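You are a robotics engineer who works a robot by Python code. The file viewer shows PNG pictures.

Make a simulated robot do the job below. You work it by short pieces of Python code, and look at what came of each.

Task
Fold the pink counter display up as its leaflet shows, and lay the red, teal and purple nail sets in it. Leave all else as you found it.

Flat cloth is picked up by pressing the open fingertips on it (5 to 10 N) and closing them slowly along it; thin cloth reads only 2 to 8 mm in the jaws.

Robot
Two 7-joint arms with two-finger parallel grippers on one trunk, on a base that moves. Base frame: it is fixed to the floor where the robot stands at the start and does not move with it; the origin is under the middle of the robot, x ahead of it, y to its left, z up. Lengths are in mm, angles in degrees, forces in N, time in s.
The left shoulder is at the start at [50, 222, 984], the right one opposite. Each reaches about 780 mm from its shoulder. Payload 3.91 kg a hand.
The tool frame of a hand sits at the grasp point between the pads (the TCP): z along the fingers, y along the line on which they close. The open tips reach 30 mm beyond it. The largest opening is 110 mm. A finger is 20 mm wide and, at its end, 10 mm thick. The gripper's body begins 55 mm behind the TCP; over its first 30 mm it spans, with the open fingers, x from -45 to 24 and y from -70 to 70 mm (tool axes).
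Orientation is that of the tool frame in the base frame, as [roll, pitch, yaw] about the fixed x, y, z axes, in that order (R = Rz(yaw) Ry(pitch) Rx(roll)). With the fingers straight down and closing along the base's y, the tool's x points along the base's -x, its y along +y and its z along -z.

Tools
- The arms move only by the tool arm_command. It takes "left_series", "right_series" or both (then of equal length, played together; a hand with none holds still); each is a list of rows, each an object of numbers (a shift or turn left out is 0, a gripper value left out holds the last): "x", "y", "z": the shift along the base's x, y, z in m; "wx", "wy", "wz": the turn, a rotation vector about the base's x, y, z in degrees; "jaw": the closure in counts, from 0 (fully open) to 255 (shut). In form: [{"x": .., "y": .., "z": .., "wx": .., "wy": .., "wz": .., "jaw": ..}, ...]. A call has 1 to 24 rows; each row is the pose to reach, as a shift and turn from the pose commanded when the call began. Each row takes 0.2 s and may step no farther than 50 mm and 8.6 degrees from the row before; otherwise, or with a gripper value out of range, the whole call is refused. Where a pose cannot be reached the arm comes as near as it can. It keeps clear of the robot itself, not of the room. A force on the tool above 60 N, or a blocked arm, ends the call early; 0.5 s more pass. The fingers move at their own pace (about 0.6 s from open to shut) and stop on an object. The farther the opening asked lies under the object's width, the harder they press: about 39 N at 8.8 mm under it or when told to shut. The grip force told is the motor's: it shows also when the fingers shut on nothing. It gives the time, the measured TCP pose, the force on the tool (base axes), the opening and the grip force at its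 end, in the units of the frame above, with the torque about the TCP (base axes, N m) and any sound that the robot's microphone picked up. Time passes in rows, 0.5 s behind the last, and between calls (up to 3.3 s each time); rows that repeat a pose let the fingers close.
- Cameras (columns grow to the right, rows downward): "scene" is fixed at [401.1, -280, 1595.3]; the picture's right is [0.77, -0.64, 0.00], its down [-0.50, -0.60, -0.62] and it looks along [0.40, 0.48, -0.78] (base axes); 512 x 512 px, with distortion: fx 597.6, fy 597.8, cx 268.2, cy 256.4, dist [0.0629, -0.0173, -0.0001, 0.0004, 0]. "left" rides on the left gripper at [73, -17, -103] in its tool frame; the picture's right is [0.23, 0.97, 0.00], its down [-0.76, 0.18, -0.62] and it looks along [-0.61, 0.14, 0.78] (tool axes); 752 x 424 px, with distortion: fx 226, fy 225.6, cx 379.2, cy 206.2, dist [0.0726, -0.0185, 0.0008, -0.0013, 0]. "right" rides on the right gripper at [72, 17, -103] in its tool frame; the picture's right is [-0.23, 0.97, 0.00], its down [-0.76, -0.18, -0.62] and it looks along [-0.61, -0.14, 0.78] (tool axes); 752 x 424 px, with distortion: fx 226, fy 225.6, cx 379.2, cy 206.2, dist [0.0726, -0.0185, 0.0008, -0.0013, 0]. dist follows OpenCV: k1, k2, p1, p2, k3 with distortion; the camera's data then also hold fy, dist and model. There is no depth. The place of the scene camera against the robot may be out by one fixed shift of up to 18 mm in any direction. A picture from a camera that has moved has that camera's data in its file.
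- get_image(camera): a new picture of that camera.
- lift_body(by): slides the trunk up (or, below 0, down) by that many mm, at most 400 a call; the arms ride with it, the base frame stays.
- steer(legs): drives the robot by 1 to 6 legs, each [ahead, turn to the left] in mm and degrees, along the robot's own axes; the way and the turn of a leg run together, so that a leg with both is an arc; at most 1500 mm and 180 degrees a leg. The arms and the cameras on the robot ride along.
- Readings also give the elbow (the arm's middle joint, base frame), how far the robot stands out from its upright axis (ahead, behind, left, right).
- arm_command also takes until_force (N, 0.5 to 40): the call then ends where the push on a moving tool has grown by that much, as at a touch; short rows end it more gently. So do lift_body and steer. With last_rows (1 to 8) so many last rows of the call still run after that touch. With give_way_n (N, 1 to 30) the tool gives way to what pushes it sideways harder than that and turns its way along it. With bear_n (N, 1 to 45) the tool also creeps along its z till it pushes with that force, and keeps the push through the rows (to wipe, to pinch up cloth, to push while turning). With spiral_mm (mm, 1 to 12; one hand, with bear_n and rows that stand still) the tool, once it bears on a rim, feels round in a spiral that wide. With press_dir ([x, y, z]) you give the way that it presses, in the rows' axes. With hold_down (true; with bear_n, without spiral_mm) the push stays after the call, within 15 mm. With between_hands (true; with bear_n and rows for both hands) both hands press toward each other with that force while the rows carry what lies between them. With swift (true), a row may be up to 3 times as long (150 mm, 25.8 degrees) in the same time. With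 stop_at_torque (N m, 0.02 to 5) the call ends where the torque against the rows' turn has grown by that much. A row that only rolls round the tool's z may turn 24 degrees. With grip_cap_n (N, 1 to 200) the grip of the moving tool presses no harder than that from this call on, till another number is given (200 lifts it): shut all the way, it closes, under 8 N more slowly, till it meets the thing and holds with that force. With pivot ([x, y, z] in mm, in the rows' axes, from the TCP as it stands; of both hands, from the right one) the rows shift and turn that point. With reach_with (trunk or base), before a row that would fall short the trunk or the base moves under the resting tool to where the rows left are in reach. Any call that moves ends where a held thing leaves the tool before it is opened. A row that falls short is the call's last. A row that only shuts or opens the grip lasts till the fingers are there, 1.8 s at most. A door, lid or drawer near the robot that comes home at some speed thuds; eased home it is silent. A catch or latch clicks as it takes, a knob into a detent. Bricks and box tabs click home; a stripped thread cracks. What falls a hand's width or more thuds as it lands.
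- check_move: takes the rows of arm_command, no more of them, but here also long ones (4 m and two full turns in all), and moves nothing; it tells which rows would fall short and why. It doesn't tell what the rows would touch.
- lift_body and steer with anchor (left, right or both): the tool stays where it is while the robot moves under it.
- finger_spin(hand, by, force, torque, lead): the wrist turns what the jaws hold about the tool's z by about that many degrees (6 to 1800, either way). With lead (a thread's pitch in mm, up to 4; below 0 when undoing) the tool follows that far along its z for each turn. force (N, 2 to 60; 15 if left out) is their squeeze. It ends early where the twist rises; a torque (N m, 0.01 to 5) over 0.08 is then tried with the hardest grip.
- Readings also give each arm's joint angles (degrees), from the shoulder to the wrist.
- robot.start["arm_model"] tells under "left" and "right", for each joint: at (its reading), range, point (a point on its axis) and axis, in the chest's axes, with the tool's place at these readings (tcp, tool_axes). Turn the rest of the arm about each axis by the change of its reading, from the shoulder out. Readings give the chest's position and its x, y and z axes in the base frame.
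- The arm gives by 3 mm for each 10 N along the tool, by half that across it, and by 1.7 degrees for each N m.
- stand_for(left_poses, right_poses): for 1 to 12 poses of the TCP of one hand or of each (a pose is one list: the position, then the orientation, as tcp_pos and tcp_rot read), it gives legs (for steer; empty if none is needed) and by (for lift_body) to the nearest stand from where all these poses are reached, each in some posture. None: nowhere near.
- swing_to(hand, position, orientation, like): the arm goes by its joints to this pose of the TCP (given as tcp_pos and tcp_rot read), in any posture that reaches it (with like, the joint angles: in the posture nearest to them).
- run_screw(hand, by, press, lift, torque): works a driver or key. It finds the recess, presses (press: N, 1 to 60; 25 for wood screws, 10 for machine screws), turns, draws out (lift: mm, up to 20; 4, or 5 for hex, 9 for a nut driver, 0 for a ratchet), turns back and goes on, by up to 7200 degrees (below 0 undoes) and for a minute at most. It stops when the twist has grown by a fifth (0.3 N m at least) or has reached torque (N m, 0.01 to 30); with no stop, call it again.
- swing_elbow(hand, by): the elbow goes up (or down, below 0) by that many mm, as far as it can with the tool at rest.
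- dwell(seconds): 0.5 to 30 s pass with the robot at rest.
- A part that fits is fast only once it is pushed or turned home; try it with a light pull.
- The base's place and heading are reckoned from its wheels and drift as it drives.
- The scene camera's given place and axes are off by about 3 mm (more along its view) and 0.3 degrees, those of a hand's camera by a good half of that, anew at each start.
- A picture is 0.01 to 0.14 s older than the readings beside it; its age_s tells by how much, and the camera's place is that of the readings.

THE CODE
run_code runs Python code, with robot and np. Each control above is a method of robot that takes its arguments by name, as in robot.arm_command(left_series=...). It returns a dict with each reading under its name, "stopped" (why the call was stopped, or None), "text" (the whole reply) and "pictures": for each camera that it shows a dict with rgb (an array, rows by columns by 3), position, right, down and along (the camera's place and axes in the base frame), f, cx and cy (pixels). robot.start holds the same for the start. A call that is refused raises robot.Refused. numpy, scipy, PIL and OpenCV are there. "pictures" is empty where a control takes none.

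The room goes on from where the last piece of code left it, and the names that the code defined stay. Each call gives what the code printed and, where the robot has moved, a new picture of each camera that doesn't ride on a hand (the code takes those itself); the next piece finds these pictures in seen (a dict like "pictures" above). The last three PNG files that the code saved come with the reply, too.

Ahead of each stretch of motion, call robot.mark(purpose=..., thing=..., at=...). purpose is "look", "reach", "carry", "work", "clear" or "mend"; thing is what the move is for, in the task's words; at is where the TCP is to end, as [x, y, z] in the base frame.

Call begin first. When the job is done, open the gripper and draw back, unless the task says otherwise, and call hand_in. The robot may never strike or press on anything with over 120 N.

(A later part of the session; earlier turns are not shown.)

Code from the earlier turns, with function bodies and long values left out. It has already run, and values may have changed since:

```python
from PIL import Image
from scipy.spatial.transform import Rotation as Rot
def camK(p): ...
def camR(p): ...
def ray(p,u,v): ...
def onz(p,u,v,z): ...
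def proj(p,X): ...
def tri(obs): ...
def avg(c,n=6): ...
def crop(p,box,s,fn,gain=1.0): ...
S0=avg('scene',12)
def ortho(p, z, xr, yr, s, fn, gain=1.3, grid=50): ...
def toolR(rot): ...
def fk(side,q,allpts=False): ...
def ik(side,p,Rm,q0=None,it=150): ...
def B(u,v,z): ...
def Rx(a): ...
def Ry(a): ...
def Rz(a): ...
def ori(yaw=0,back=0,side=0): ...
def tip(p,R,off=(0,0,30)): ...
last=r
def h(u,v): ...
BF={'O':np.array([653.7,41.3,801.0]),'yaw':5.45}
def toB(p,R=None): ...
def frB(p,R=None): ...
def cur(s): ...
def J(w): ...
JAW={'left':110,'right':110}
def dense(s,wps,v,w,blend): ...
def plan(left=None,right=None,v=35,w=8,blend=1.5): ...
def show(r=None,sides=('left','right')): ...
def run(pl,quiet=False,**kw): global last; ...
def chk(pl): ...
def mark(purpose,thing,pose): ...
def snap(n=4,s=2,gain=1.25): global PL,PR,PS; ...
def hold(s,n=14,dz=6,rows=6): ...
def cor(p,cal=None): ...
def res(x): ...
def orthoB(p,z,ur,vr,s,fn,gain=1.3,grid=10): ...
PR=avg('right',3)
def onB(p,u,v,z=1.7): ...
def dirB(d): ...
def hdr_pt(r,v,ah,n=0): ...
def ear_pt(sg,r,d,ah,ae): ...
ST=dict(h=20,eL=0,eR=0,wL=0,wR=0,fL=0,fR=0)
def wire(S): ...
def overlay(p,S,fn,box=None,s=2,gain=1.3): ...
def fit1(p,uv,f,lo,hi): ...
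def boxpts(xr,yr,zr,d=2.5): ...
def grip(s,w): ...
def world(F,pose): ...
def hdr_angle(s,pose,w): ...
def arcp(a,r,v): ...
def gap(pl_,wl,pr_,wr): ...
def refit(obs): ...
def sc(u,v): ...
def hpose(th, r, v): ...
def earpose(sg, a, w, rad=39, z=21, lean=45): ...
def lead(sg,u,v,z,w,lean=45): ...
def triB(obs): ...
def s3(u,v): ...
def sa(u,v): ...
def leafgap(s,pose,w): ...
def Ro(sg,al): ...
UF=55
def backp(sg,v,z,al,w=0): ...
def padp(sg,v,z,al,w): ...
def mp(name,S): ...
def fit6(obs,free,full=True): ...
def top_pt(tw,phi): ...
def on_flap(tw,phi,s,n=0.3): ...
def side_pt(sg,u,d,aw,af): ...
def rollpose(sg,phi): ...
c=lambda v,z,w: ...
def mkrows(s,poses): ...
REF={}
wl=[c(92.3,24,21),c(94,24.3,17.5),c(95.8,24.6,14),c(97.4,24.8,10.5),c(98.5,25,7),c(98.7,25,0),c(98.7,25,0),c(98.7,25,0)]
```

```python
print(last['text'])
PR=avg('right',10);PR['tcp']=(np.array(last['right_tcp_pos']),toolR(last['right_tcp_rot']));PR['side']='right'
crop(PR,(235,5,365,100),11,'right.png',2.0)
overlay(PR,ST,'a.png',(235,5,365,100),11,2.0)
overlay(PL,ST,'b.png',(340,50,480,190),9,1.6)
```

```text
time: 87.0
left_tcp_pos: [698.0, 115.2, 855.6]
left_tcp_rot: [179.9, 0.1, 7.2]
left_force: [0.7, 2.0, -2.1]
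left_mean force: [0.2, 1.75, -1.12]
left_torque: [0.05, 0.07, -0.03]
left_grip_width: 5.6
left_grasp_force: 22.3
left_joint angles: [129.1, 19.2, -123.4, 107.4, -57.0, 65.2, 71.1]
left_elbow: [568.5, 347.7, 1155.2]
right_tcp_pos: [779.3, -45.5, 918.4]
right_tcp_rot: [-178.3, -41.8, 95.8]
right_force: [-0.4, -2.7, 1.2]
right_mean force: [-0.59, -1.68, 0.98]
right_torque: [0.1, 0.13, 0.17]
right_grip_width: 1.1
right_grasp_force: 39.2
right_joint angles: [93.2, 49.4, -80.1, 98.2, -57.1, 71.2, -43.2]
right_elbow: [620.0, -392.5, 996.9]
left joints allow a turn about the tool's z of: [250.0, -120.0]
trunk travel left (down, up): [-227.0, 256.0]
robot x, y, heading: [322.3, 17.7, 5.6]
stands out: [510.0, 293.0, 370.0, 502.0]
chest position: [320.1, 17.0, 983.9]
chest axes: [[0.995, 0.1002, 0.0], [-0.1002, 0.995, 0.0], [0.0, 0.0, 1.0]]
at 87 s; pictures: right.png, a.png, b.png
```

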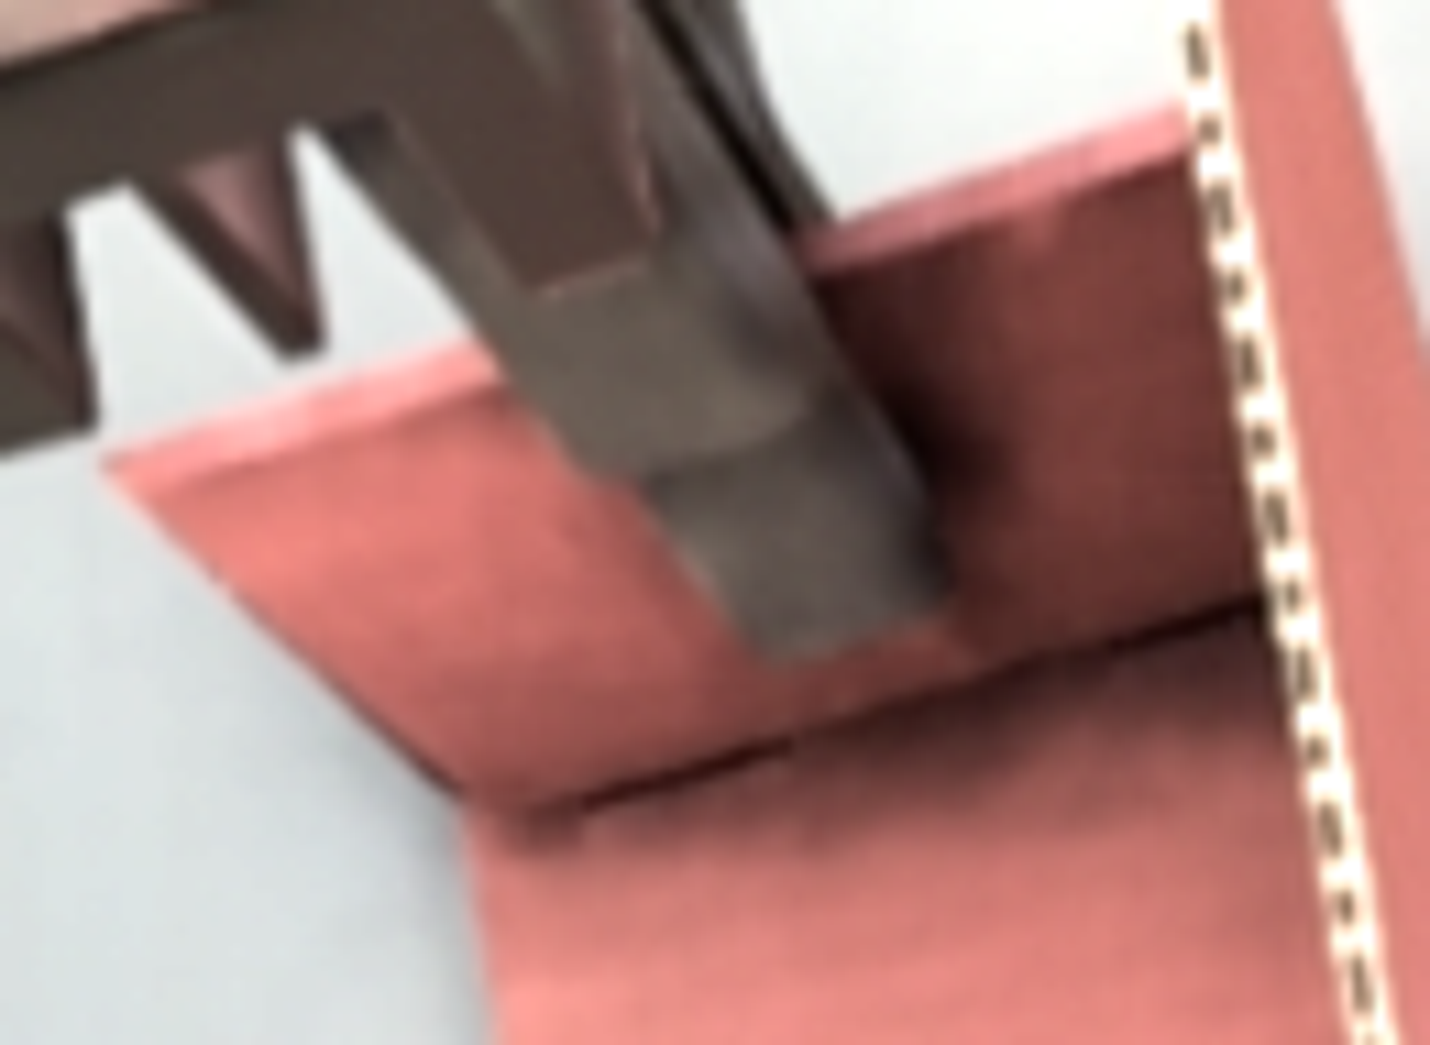

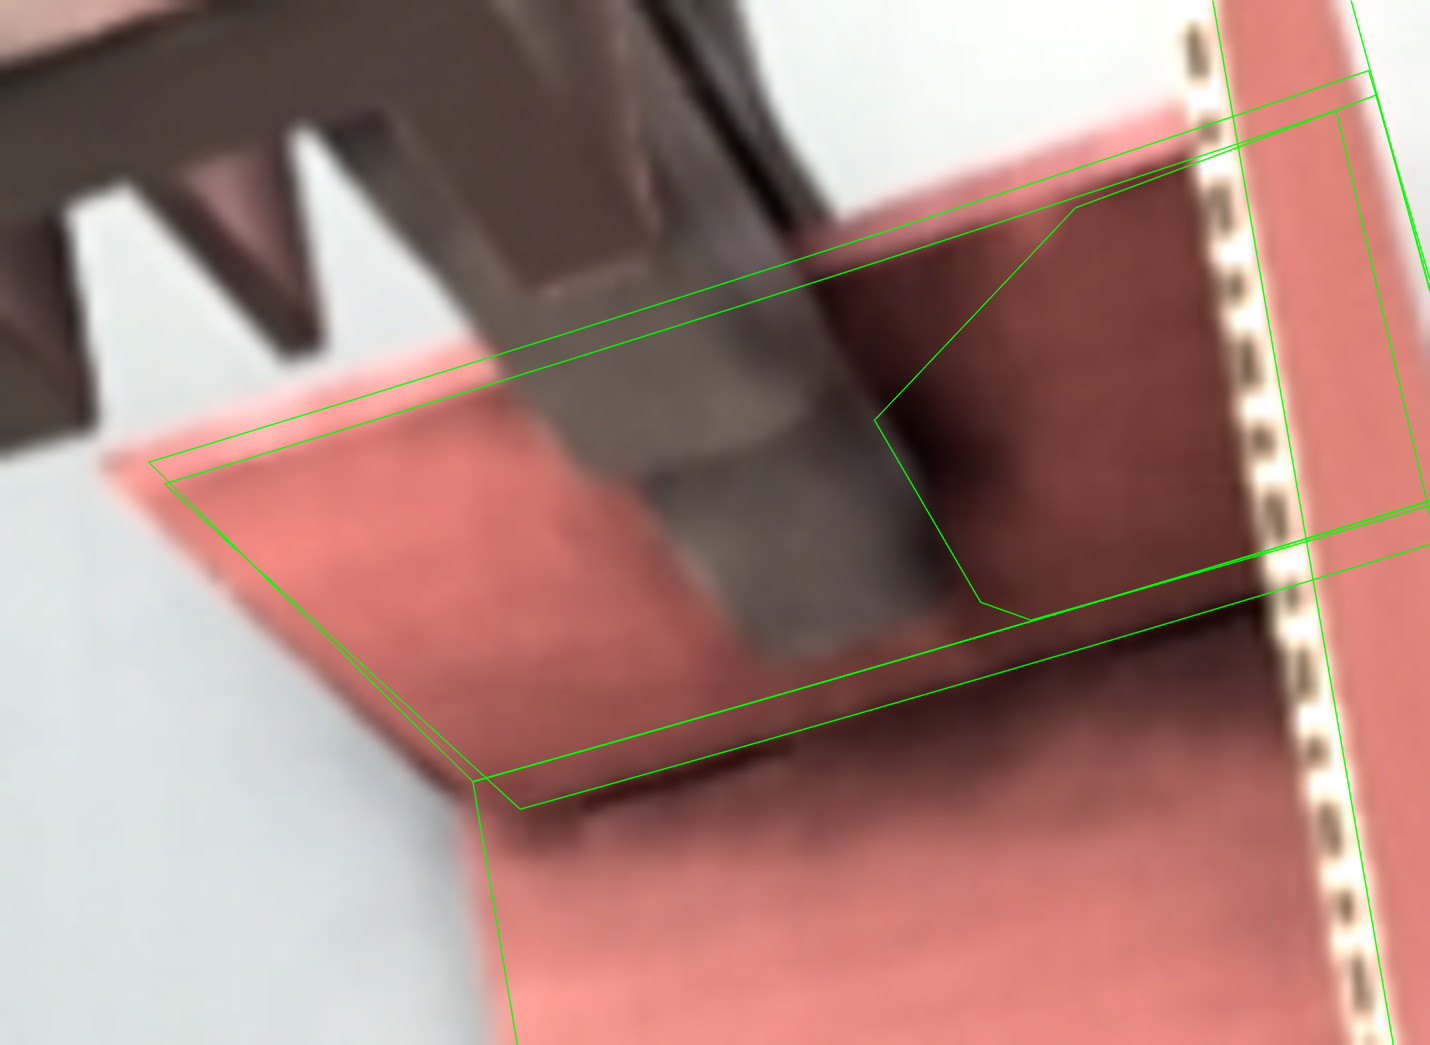

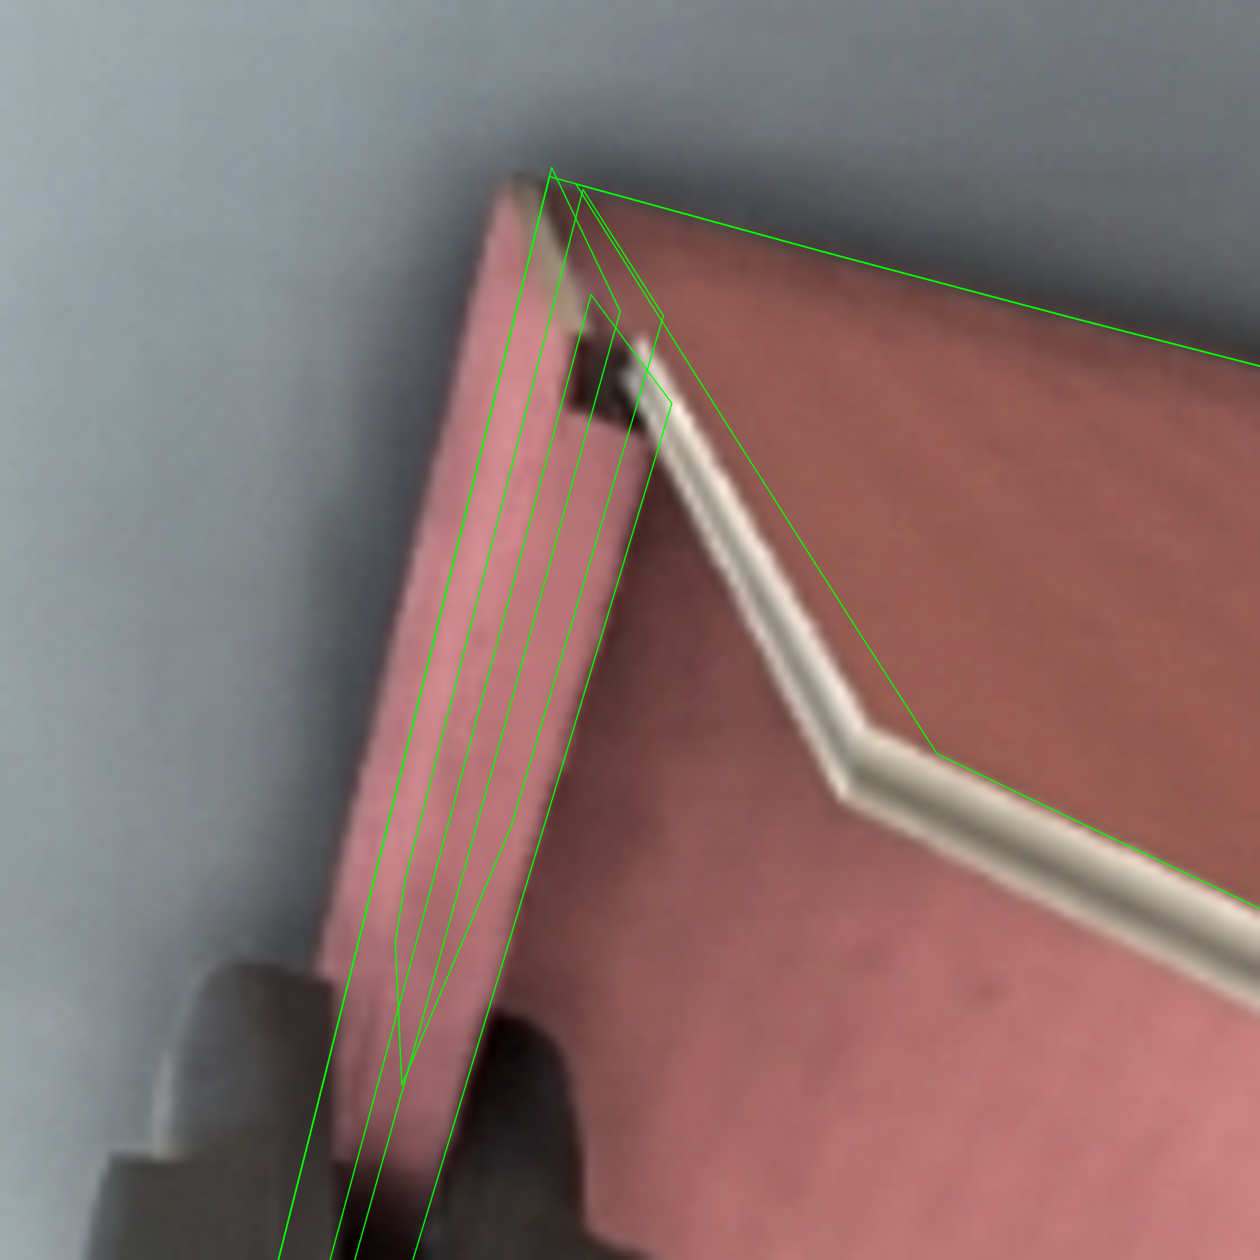

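```python
p,R=cur('left')
mark('work','pink counter display: press the left tabs into their slots',(p-[0,0,3],R))
run({'left':[(p-[0,0,z],R,0) for z in (1,2.5,4,5.5,6,6)]},grip_cap_n=8)
print([k for k in last if not k.startswith(('left','right'))])
snap(4);crop(PL,(340,50,480,190),9,'left.png',1.6);crop(PR,(235,5,365,100),11,'right.png',2.0);crop(PS,(200,240,330,370),10,'scene.png',1.7)
```

```text
t 88.2 stopped: None
left tip [ 54.3 100.3  22.8] z [ 0.003 -0.003 -1.   ] F [0.5 3.6 7.7] T [ 0.13  0.05 -0.01] w 5.9 g 10.3 q [ 129.   19. -124.  108.  -58.   65.   71.]
right tip [113.6 -50.4  94.7] z [-0.012  0.665 -0.746] F [-0.3 -2.   0.8] T [-0.07  0.04  0.15] w 1.1 g 39.3 q [ 93.  49. -80.  98. -57.  71. -43.]
  | left joints allow a turn about the tool's z of: [250.0, -120.0]
['stopped', 'text', 'time', 'trunk travel left (down, up)', 'robot x, y, heading', 'stands out', 'chest position', 'chest axes', 'pictures']
at 89 s; pictures: scene, left.png, right.png, scene.png
```

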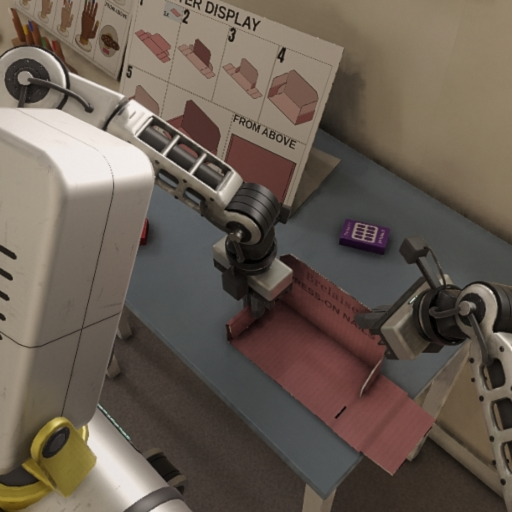

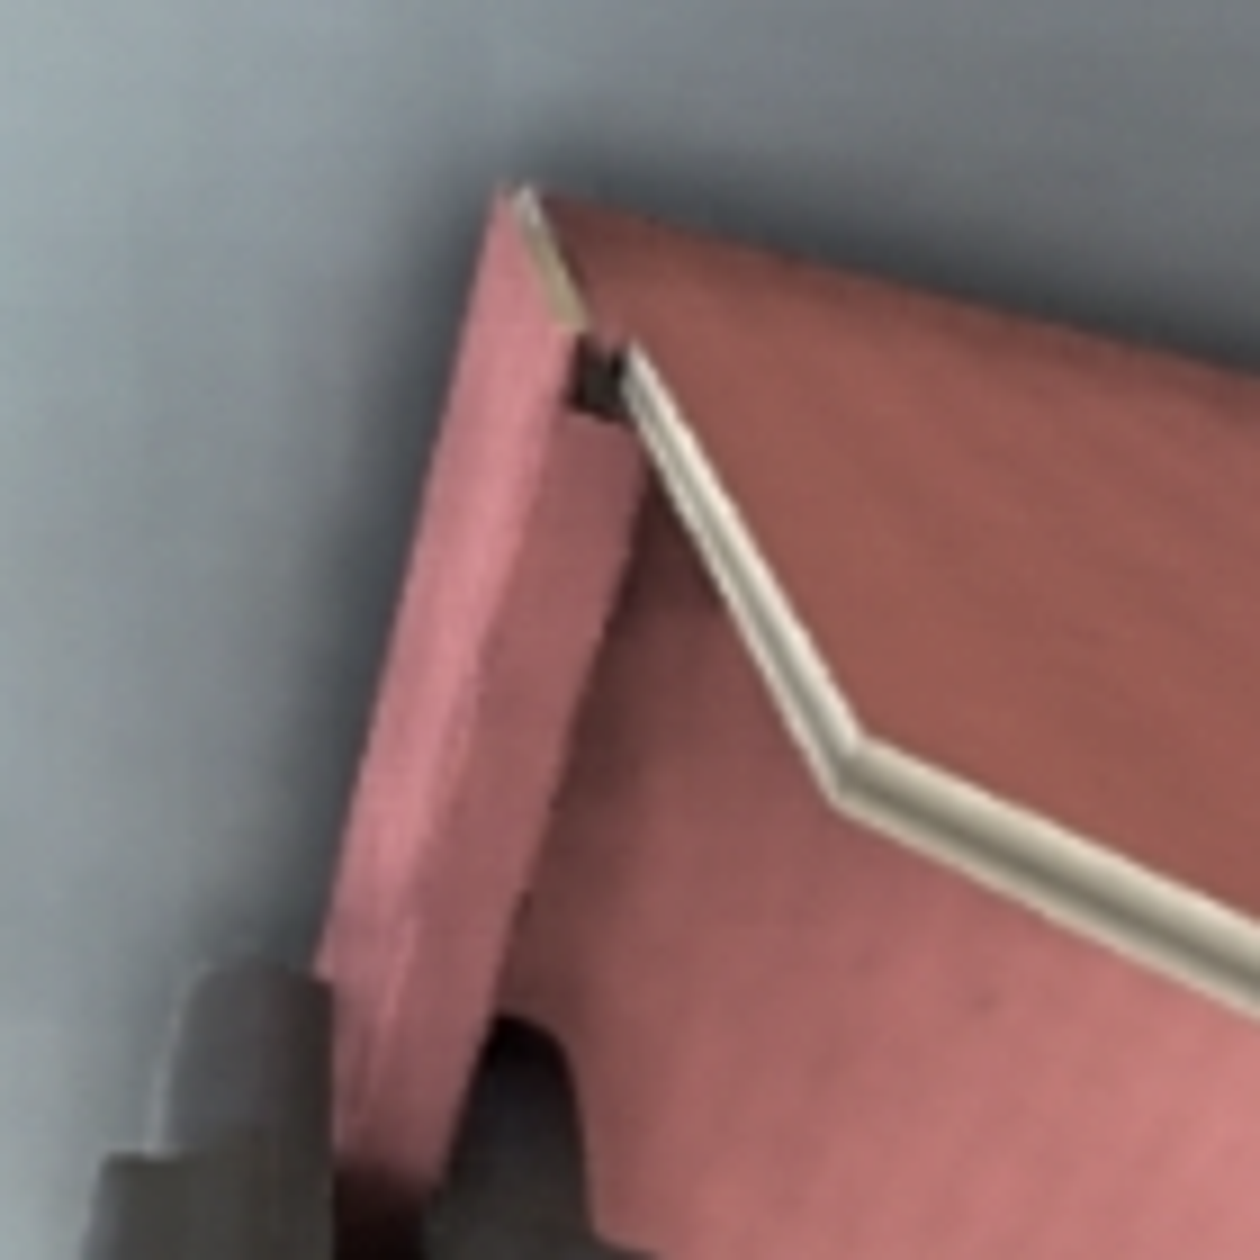

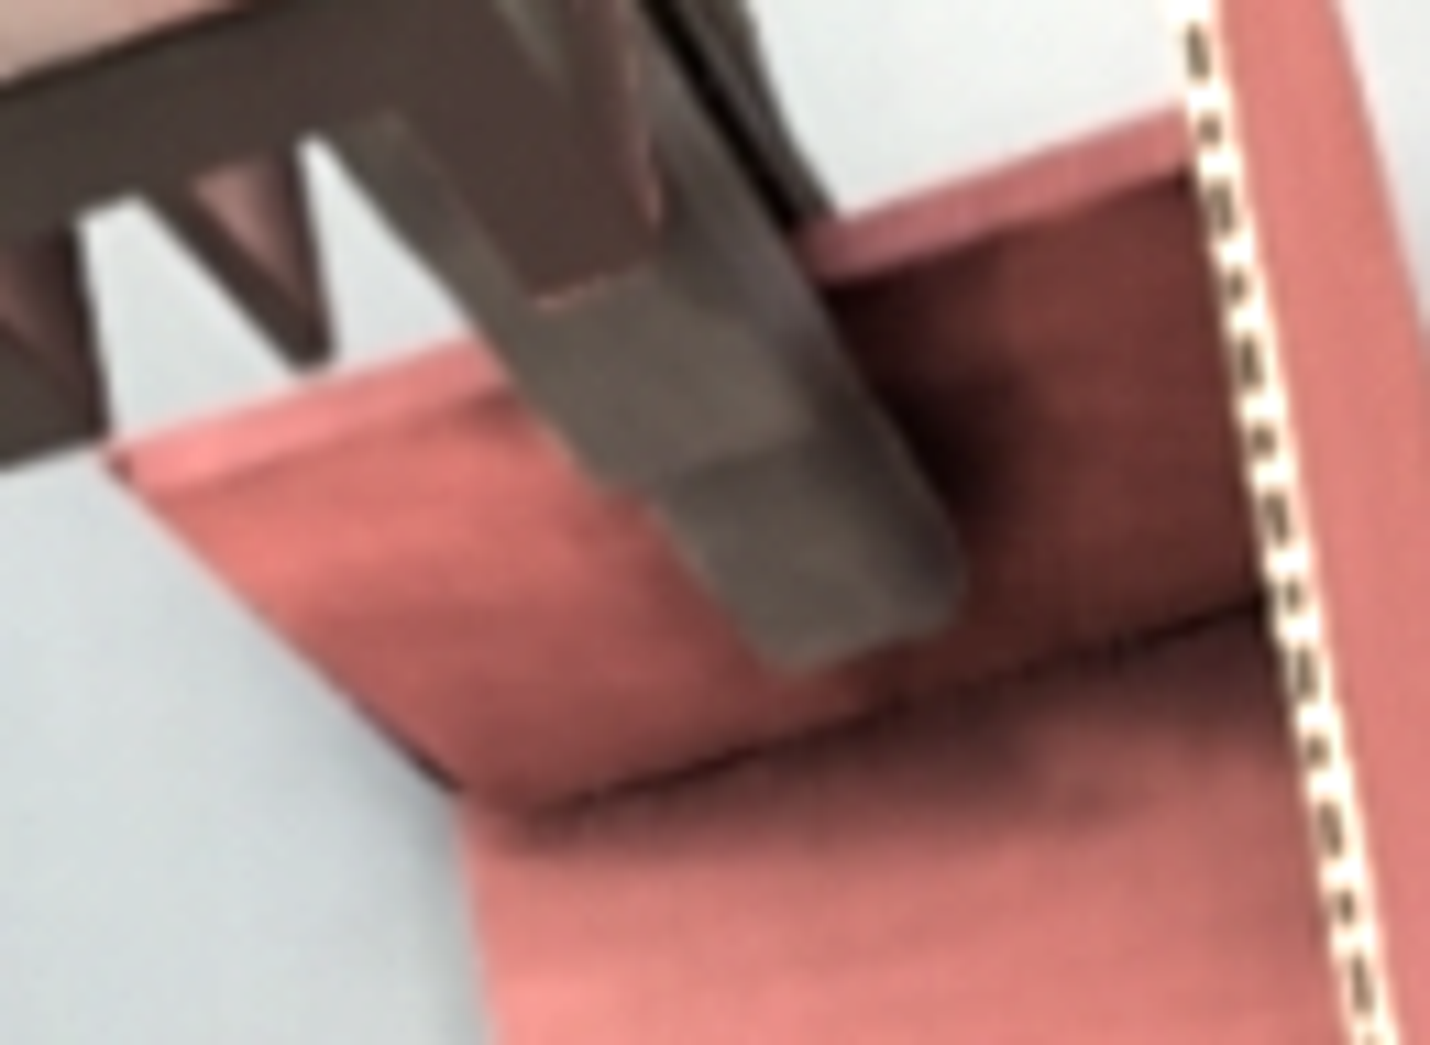

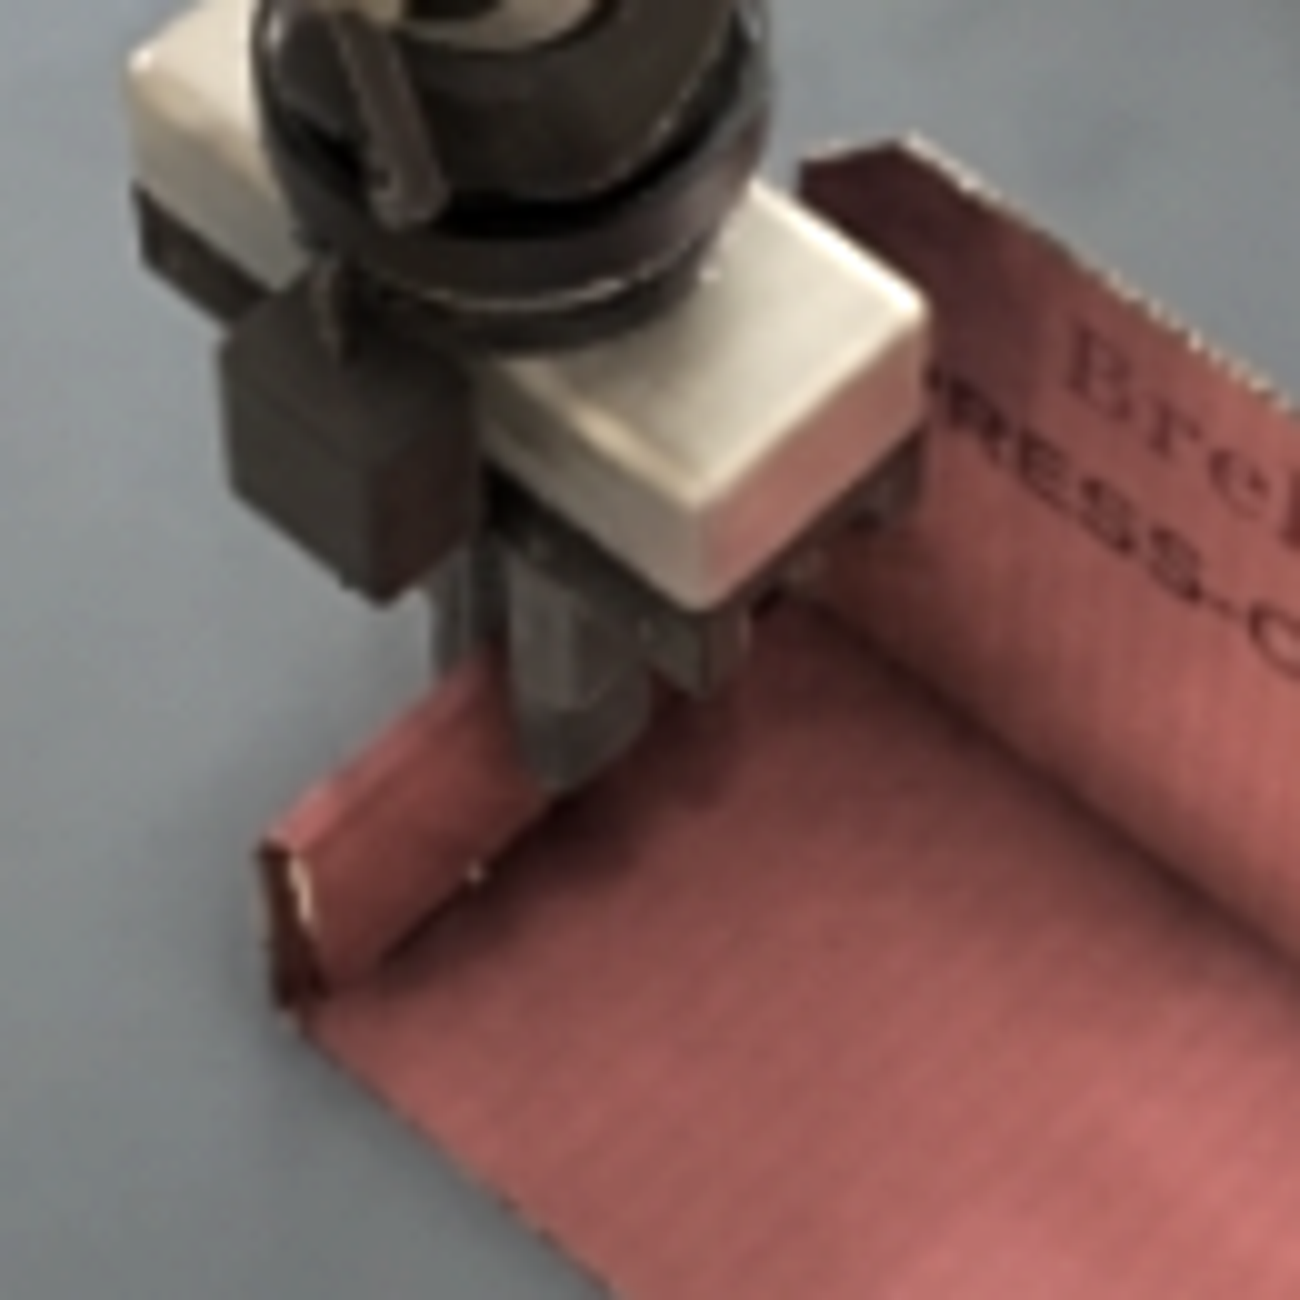

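```python
p,R=cur('left')
mark('work','pink counter display: check the left tabs hold',(p-[0,0,3],R))
run({'left':[(p,R,14),(p,R,14)]})
snap(4);crop(PL,(320,50,480,210),8,'left.png',1.6);crop(PR,(235,5,365,100),11,'right.png',2.0);crop(PS,(200,240,330,370),10,'scene.png',1.7)
```

```text
t 89.7 stopped: None
left tip [ 54.3 100.5  22.8] z [ 0.003 -0.005 -1.   ] F [-0.  -0.8 -0.2] T [ 0.02  0.02 -0.02] w 14.3 g 0.0 q [ 129.   19. -124.  108.  -58.   64.   72.]
right tip [113.5 -50.9  94.6] z [-0.01   0.666 -0.746] F [-0.   0.7  0.5] T [-0.01  0.02  0.  ] w 1.1 g 38.9 q [ 93.  49. -80.  98. -58.  71. -43.]
  | left_mean force: [0.04, 0.91, 0.06]
  | right_mean force: [0.03, -0.58, -0.06]
  | left joints allow a turn about the tool's z of: [250.0, -120.0]
at 90 s; pictures: scene, left.png, right.png, scene.png
```

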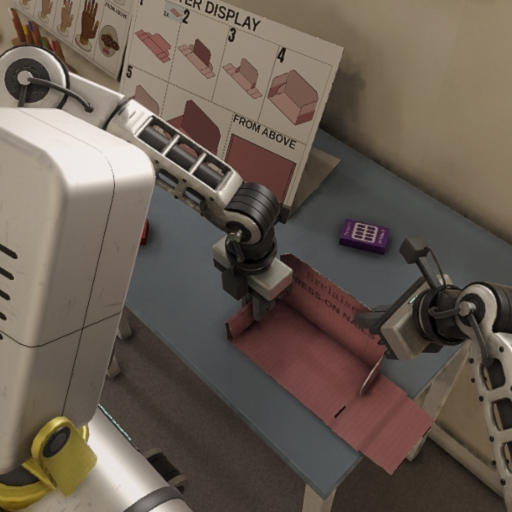

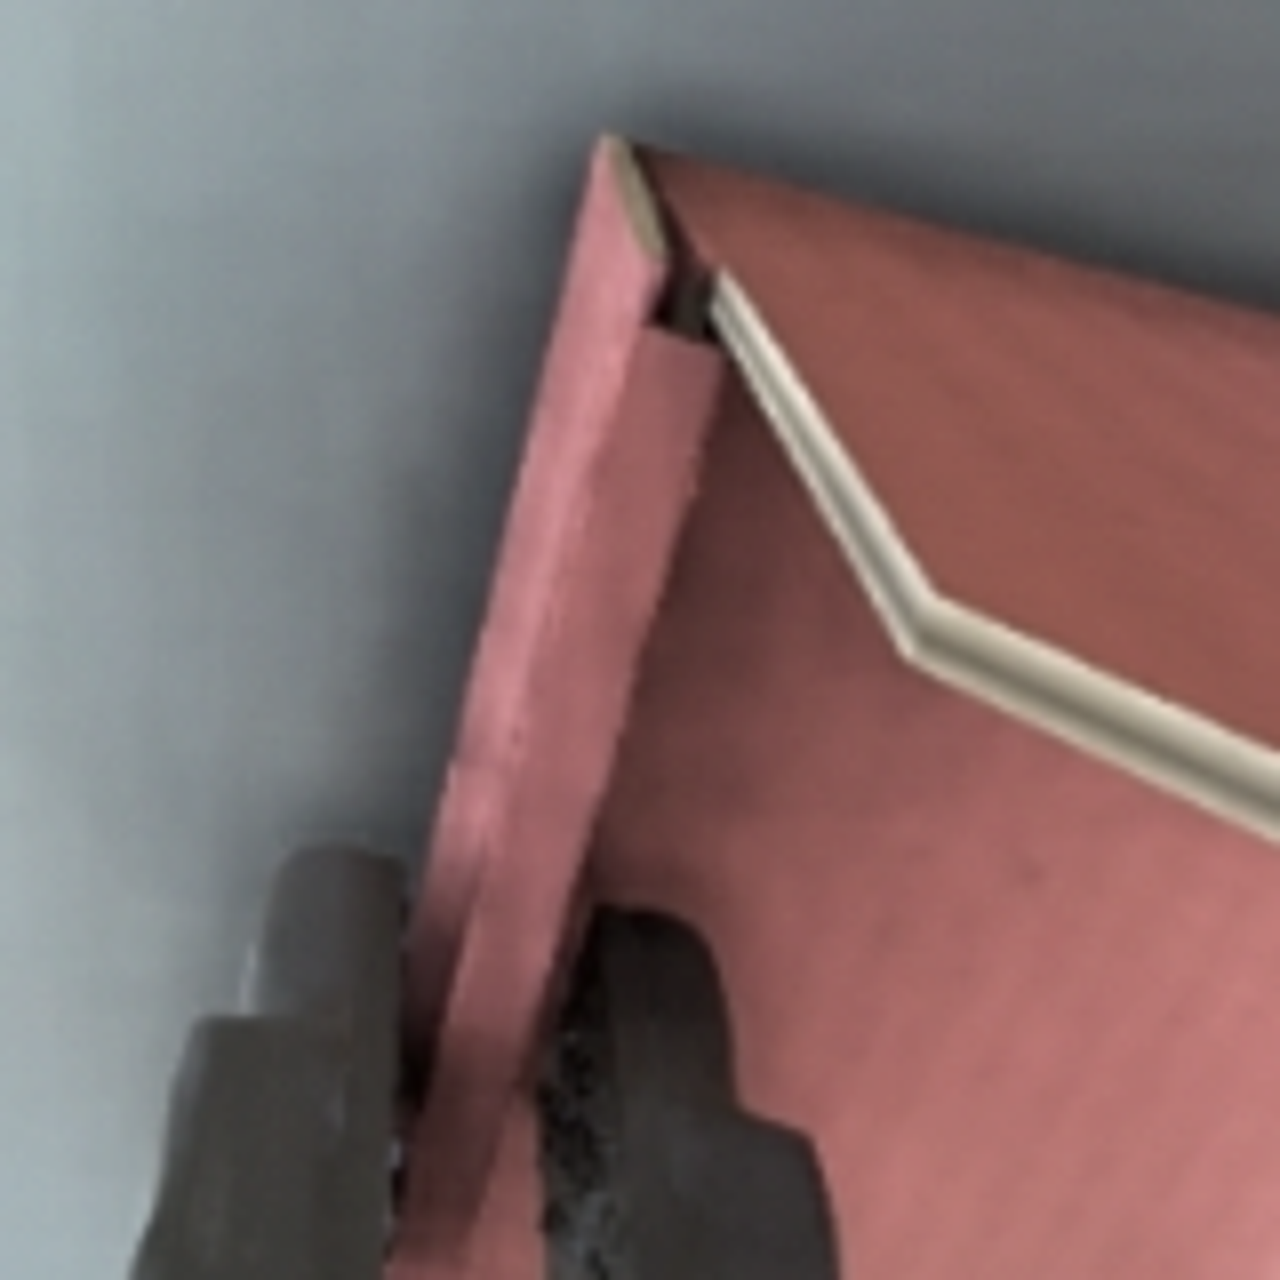

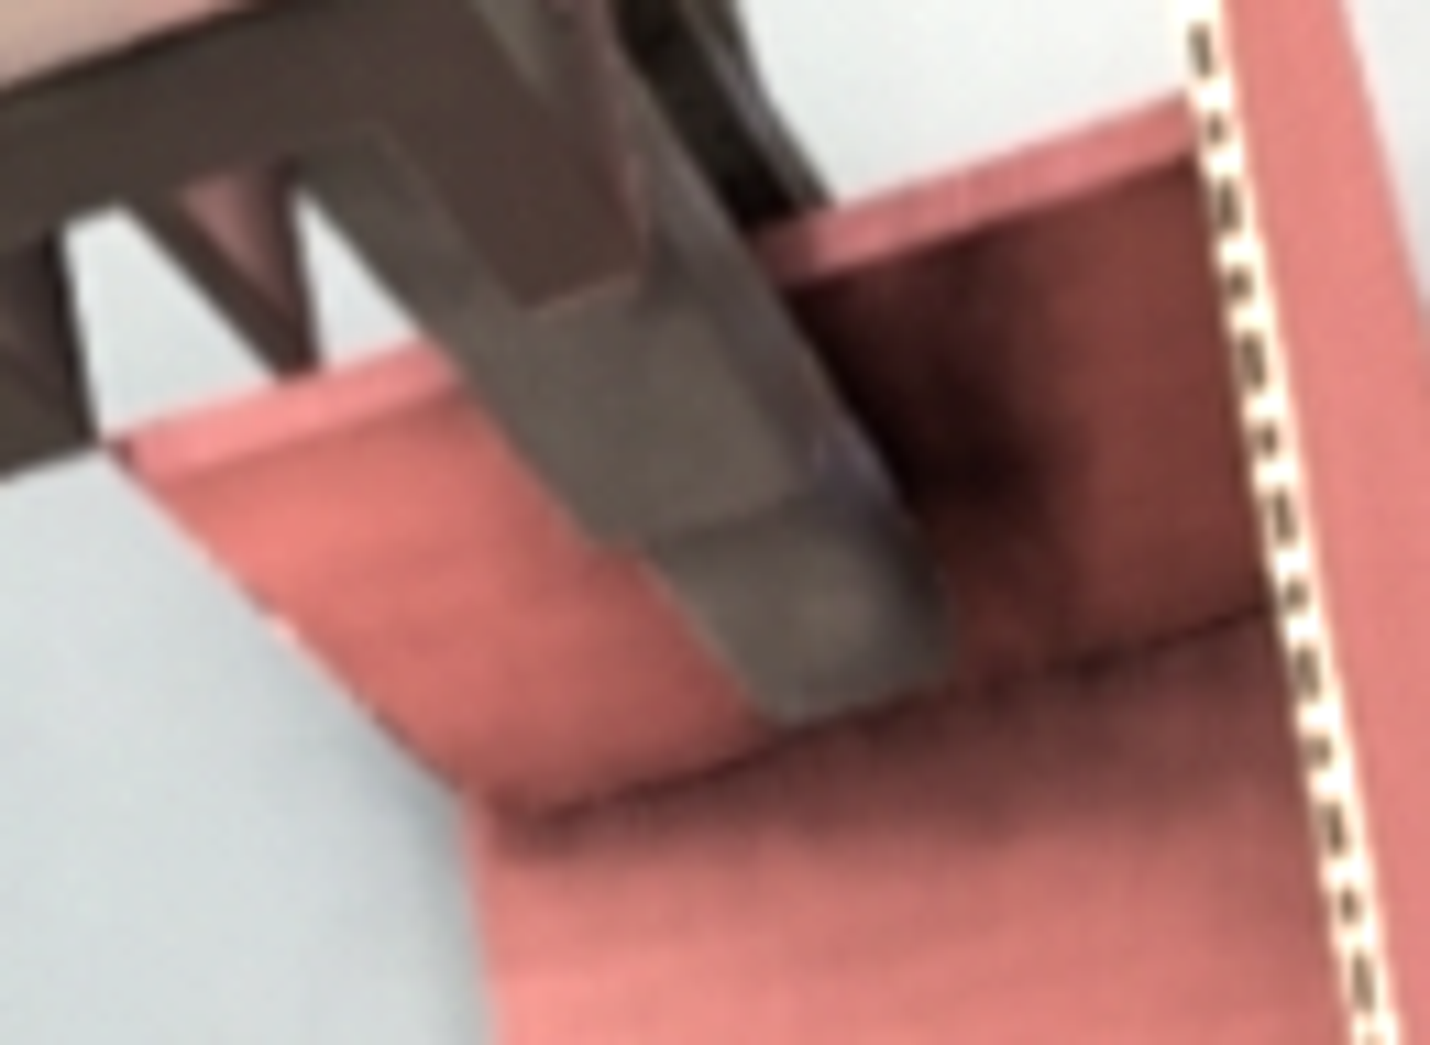

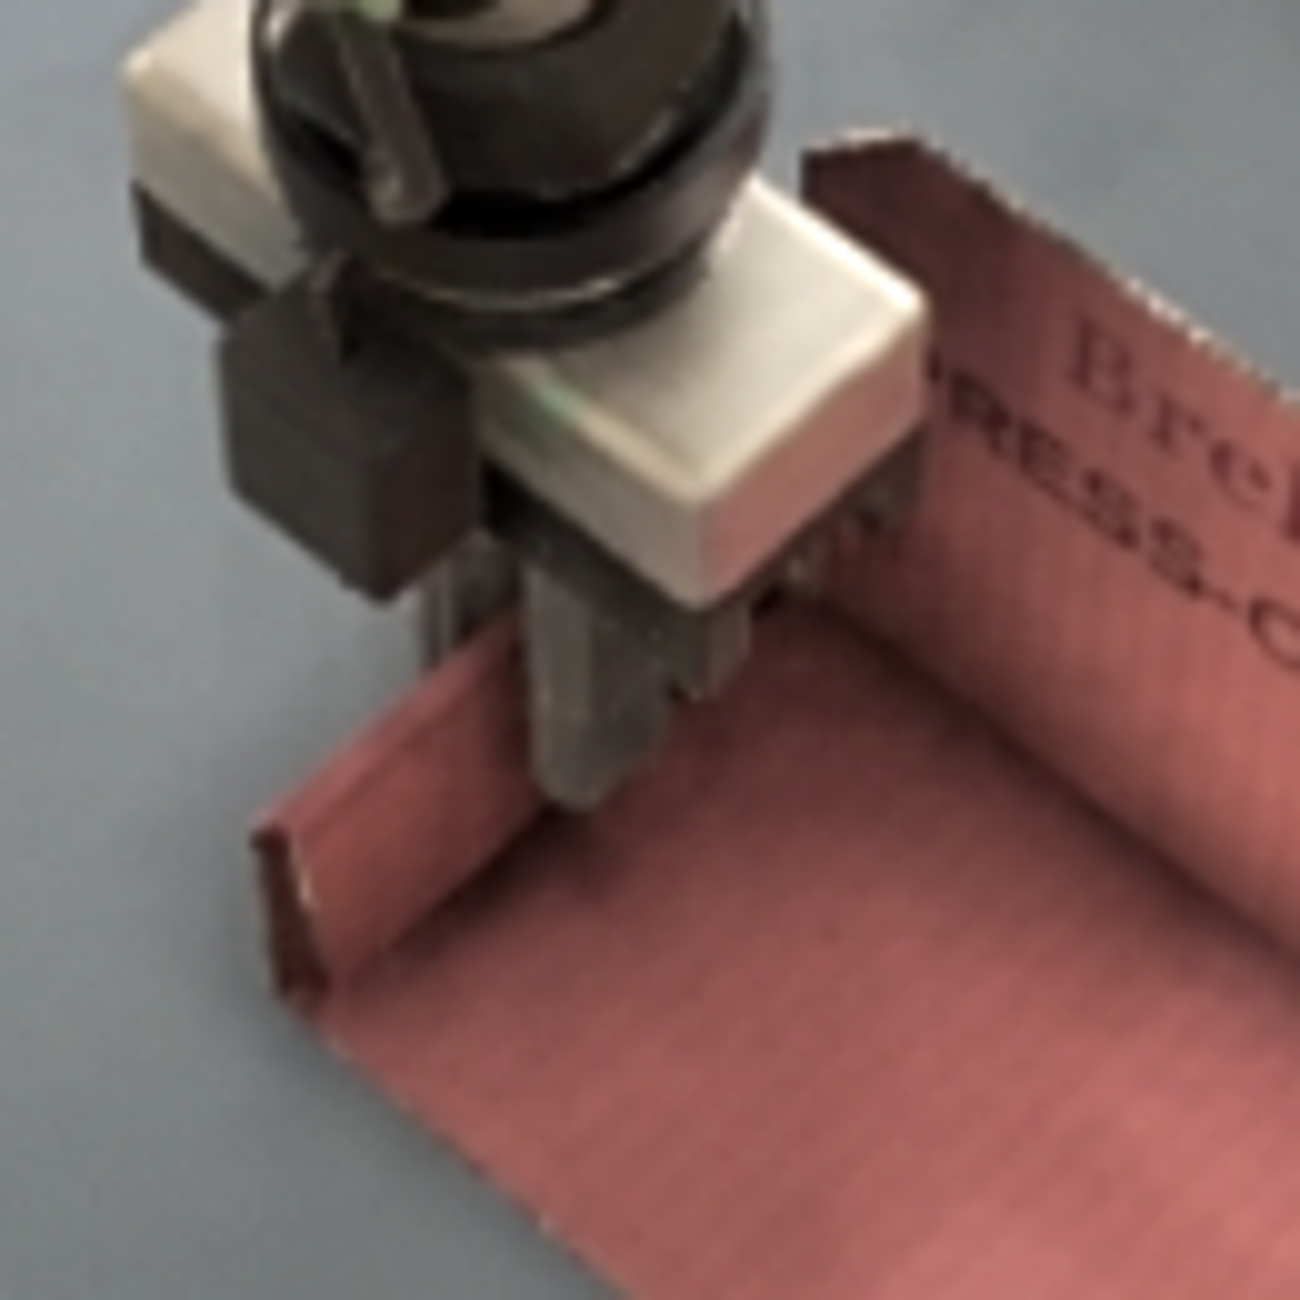

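```python
p,R=cur('left')
mark('work','pink counter display: hold the left wall',(p,R))
run({'left':[(p,R,0),(p,R,0),(p,R,0)]},grip_cap_n=30,quiet=True)
BF['O']=toB((0,1.4,0))
print('table edge',onB(S0,*s3(1085,1378),0).round(),onB(S0,*s3(1228,1208),0).round())
p,R=cur('right');JAW['right']=1
wr=[(p+R@[0,0,-1],R,22,0.7),(p+R@[0,0,-48],R,22,22),(*tip((85,-165,95),ori(-125,-28,22)),8),backp(-1,212,20,42),(*backp(-1,205,-17,42),18)]
pl=plan(right=wr,v=32);pl['right'][0]=(p,R,22);pl['right'][1]=(*pl['right'][1][:2],22);chk(pl)
for a in pl['right']: print((a[0]+a[1]@[0,0,30]).round(),round(a[2]),hdr_angle('right',a,a[2]))
```

```text
table edge [  -6. -158.    0.] [ 104. -158.    0.]
rows 19 every row is in reach
[114. -52.  94.] 22 {'f+': (np.float64(74.3), np.float64(83.7)), 'f-': (np.float64(93.8), np.float64(103.2))}
[114. -53.  95.] 22 {'f+': (np.float64(74.5), np.float64(83.7)), 'f-': (np.float64(93.8), np.float64(103.0))}
[114. -64. 107.] 22 {'f+': (np.float64(76.8), np.float64(83.7)), 'f-': (np.float64(93.8), np.float64(101.1))}
[114. -78. 123.] 22 {'f+': (np.float64(78.5), np.float64(83.7)), 'f-': (np.float64(93.9), np.float64(99.1))}
[111. -93. 126.] 20 {}
[ 106. -108.  119.] 18 {}
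[ 100. -124.  113.] 15 {}
[  94. -140.  106.] 12 {}
[  89. -155.   99.] 10 {}
[  83. -168.   90.] 8 {}
[  78. -177.   77.] 6 {}
[  73. -185.   65.] 5 {}
[  69. -193.   52.] 4 {}
[  64. -202.   39.] 3 {}
[  60. -210.   27.] 1 {}
[  56. -218.   14.] 0 {}
[  55. -216.   -3.] 0 {}
[  55. -213.  -19.] 0 {}
[  55. -212.  -24.] 0 {}
at 91 s; pictures: scene
```

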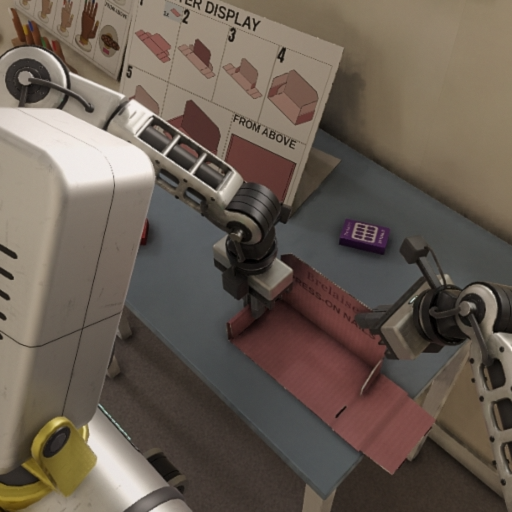

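```python
pl['right']=[(a[0],a[1],22 if i<6 else 0) for i,a in enumerate(pl['right'])]
mark('reach','pink counter display: right side wall',pl['right'][-1])
run(pl)
ST.update(wL=90,fL=180,h=89,wR=0,fR=0)
snap();overlay(PL,ST,'left.png');overlay(PR,ST,'right.png');overlay(PS,ST,'scene.png')
```

```text
t 95.1 stopped: None
left tip [55.7 97.8 23.1] z [ 0.003 -0.003 -1.   ] F [0.3 0.2 0.9] T [-0.03  0.   -0.03] w 5.4 g 31.5 q [ 129.   19. -124.  108.  -58.   65.   71.]
right tip [  54.5 -212.4  -23. ] z [ 0.001  0.673 -0.74 ] F [0.1 0.7 0.2] T [ 0.04  0.01 -0.02] w 0.3 g 30.2 q [ 88.  77. -95. 104. -51.  67.  14.]
  | right joints allow a turn about the tool's z of: [160.0, -190.0]
at 95 s; pictures: scene, left.png, right.png, scene.png
```

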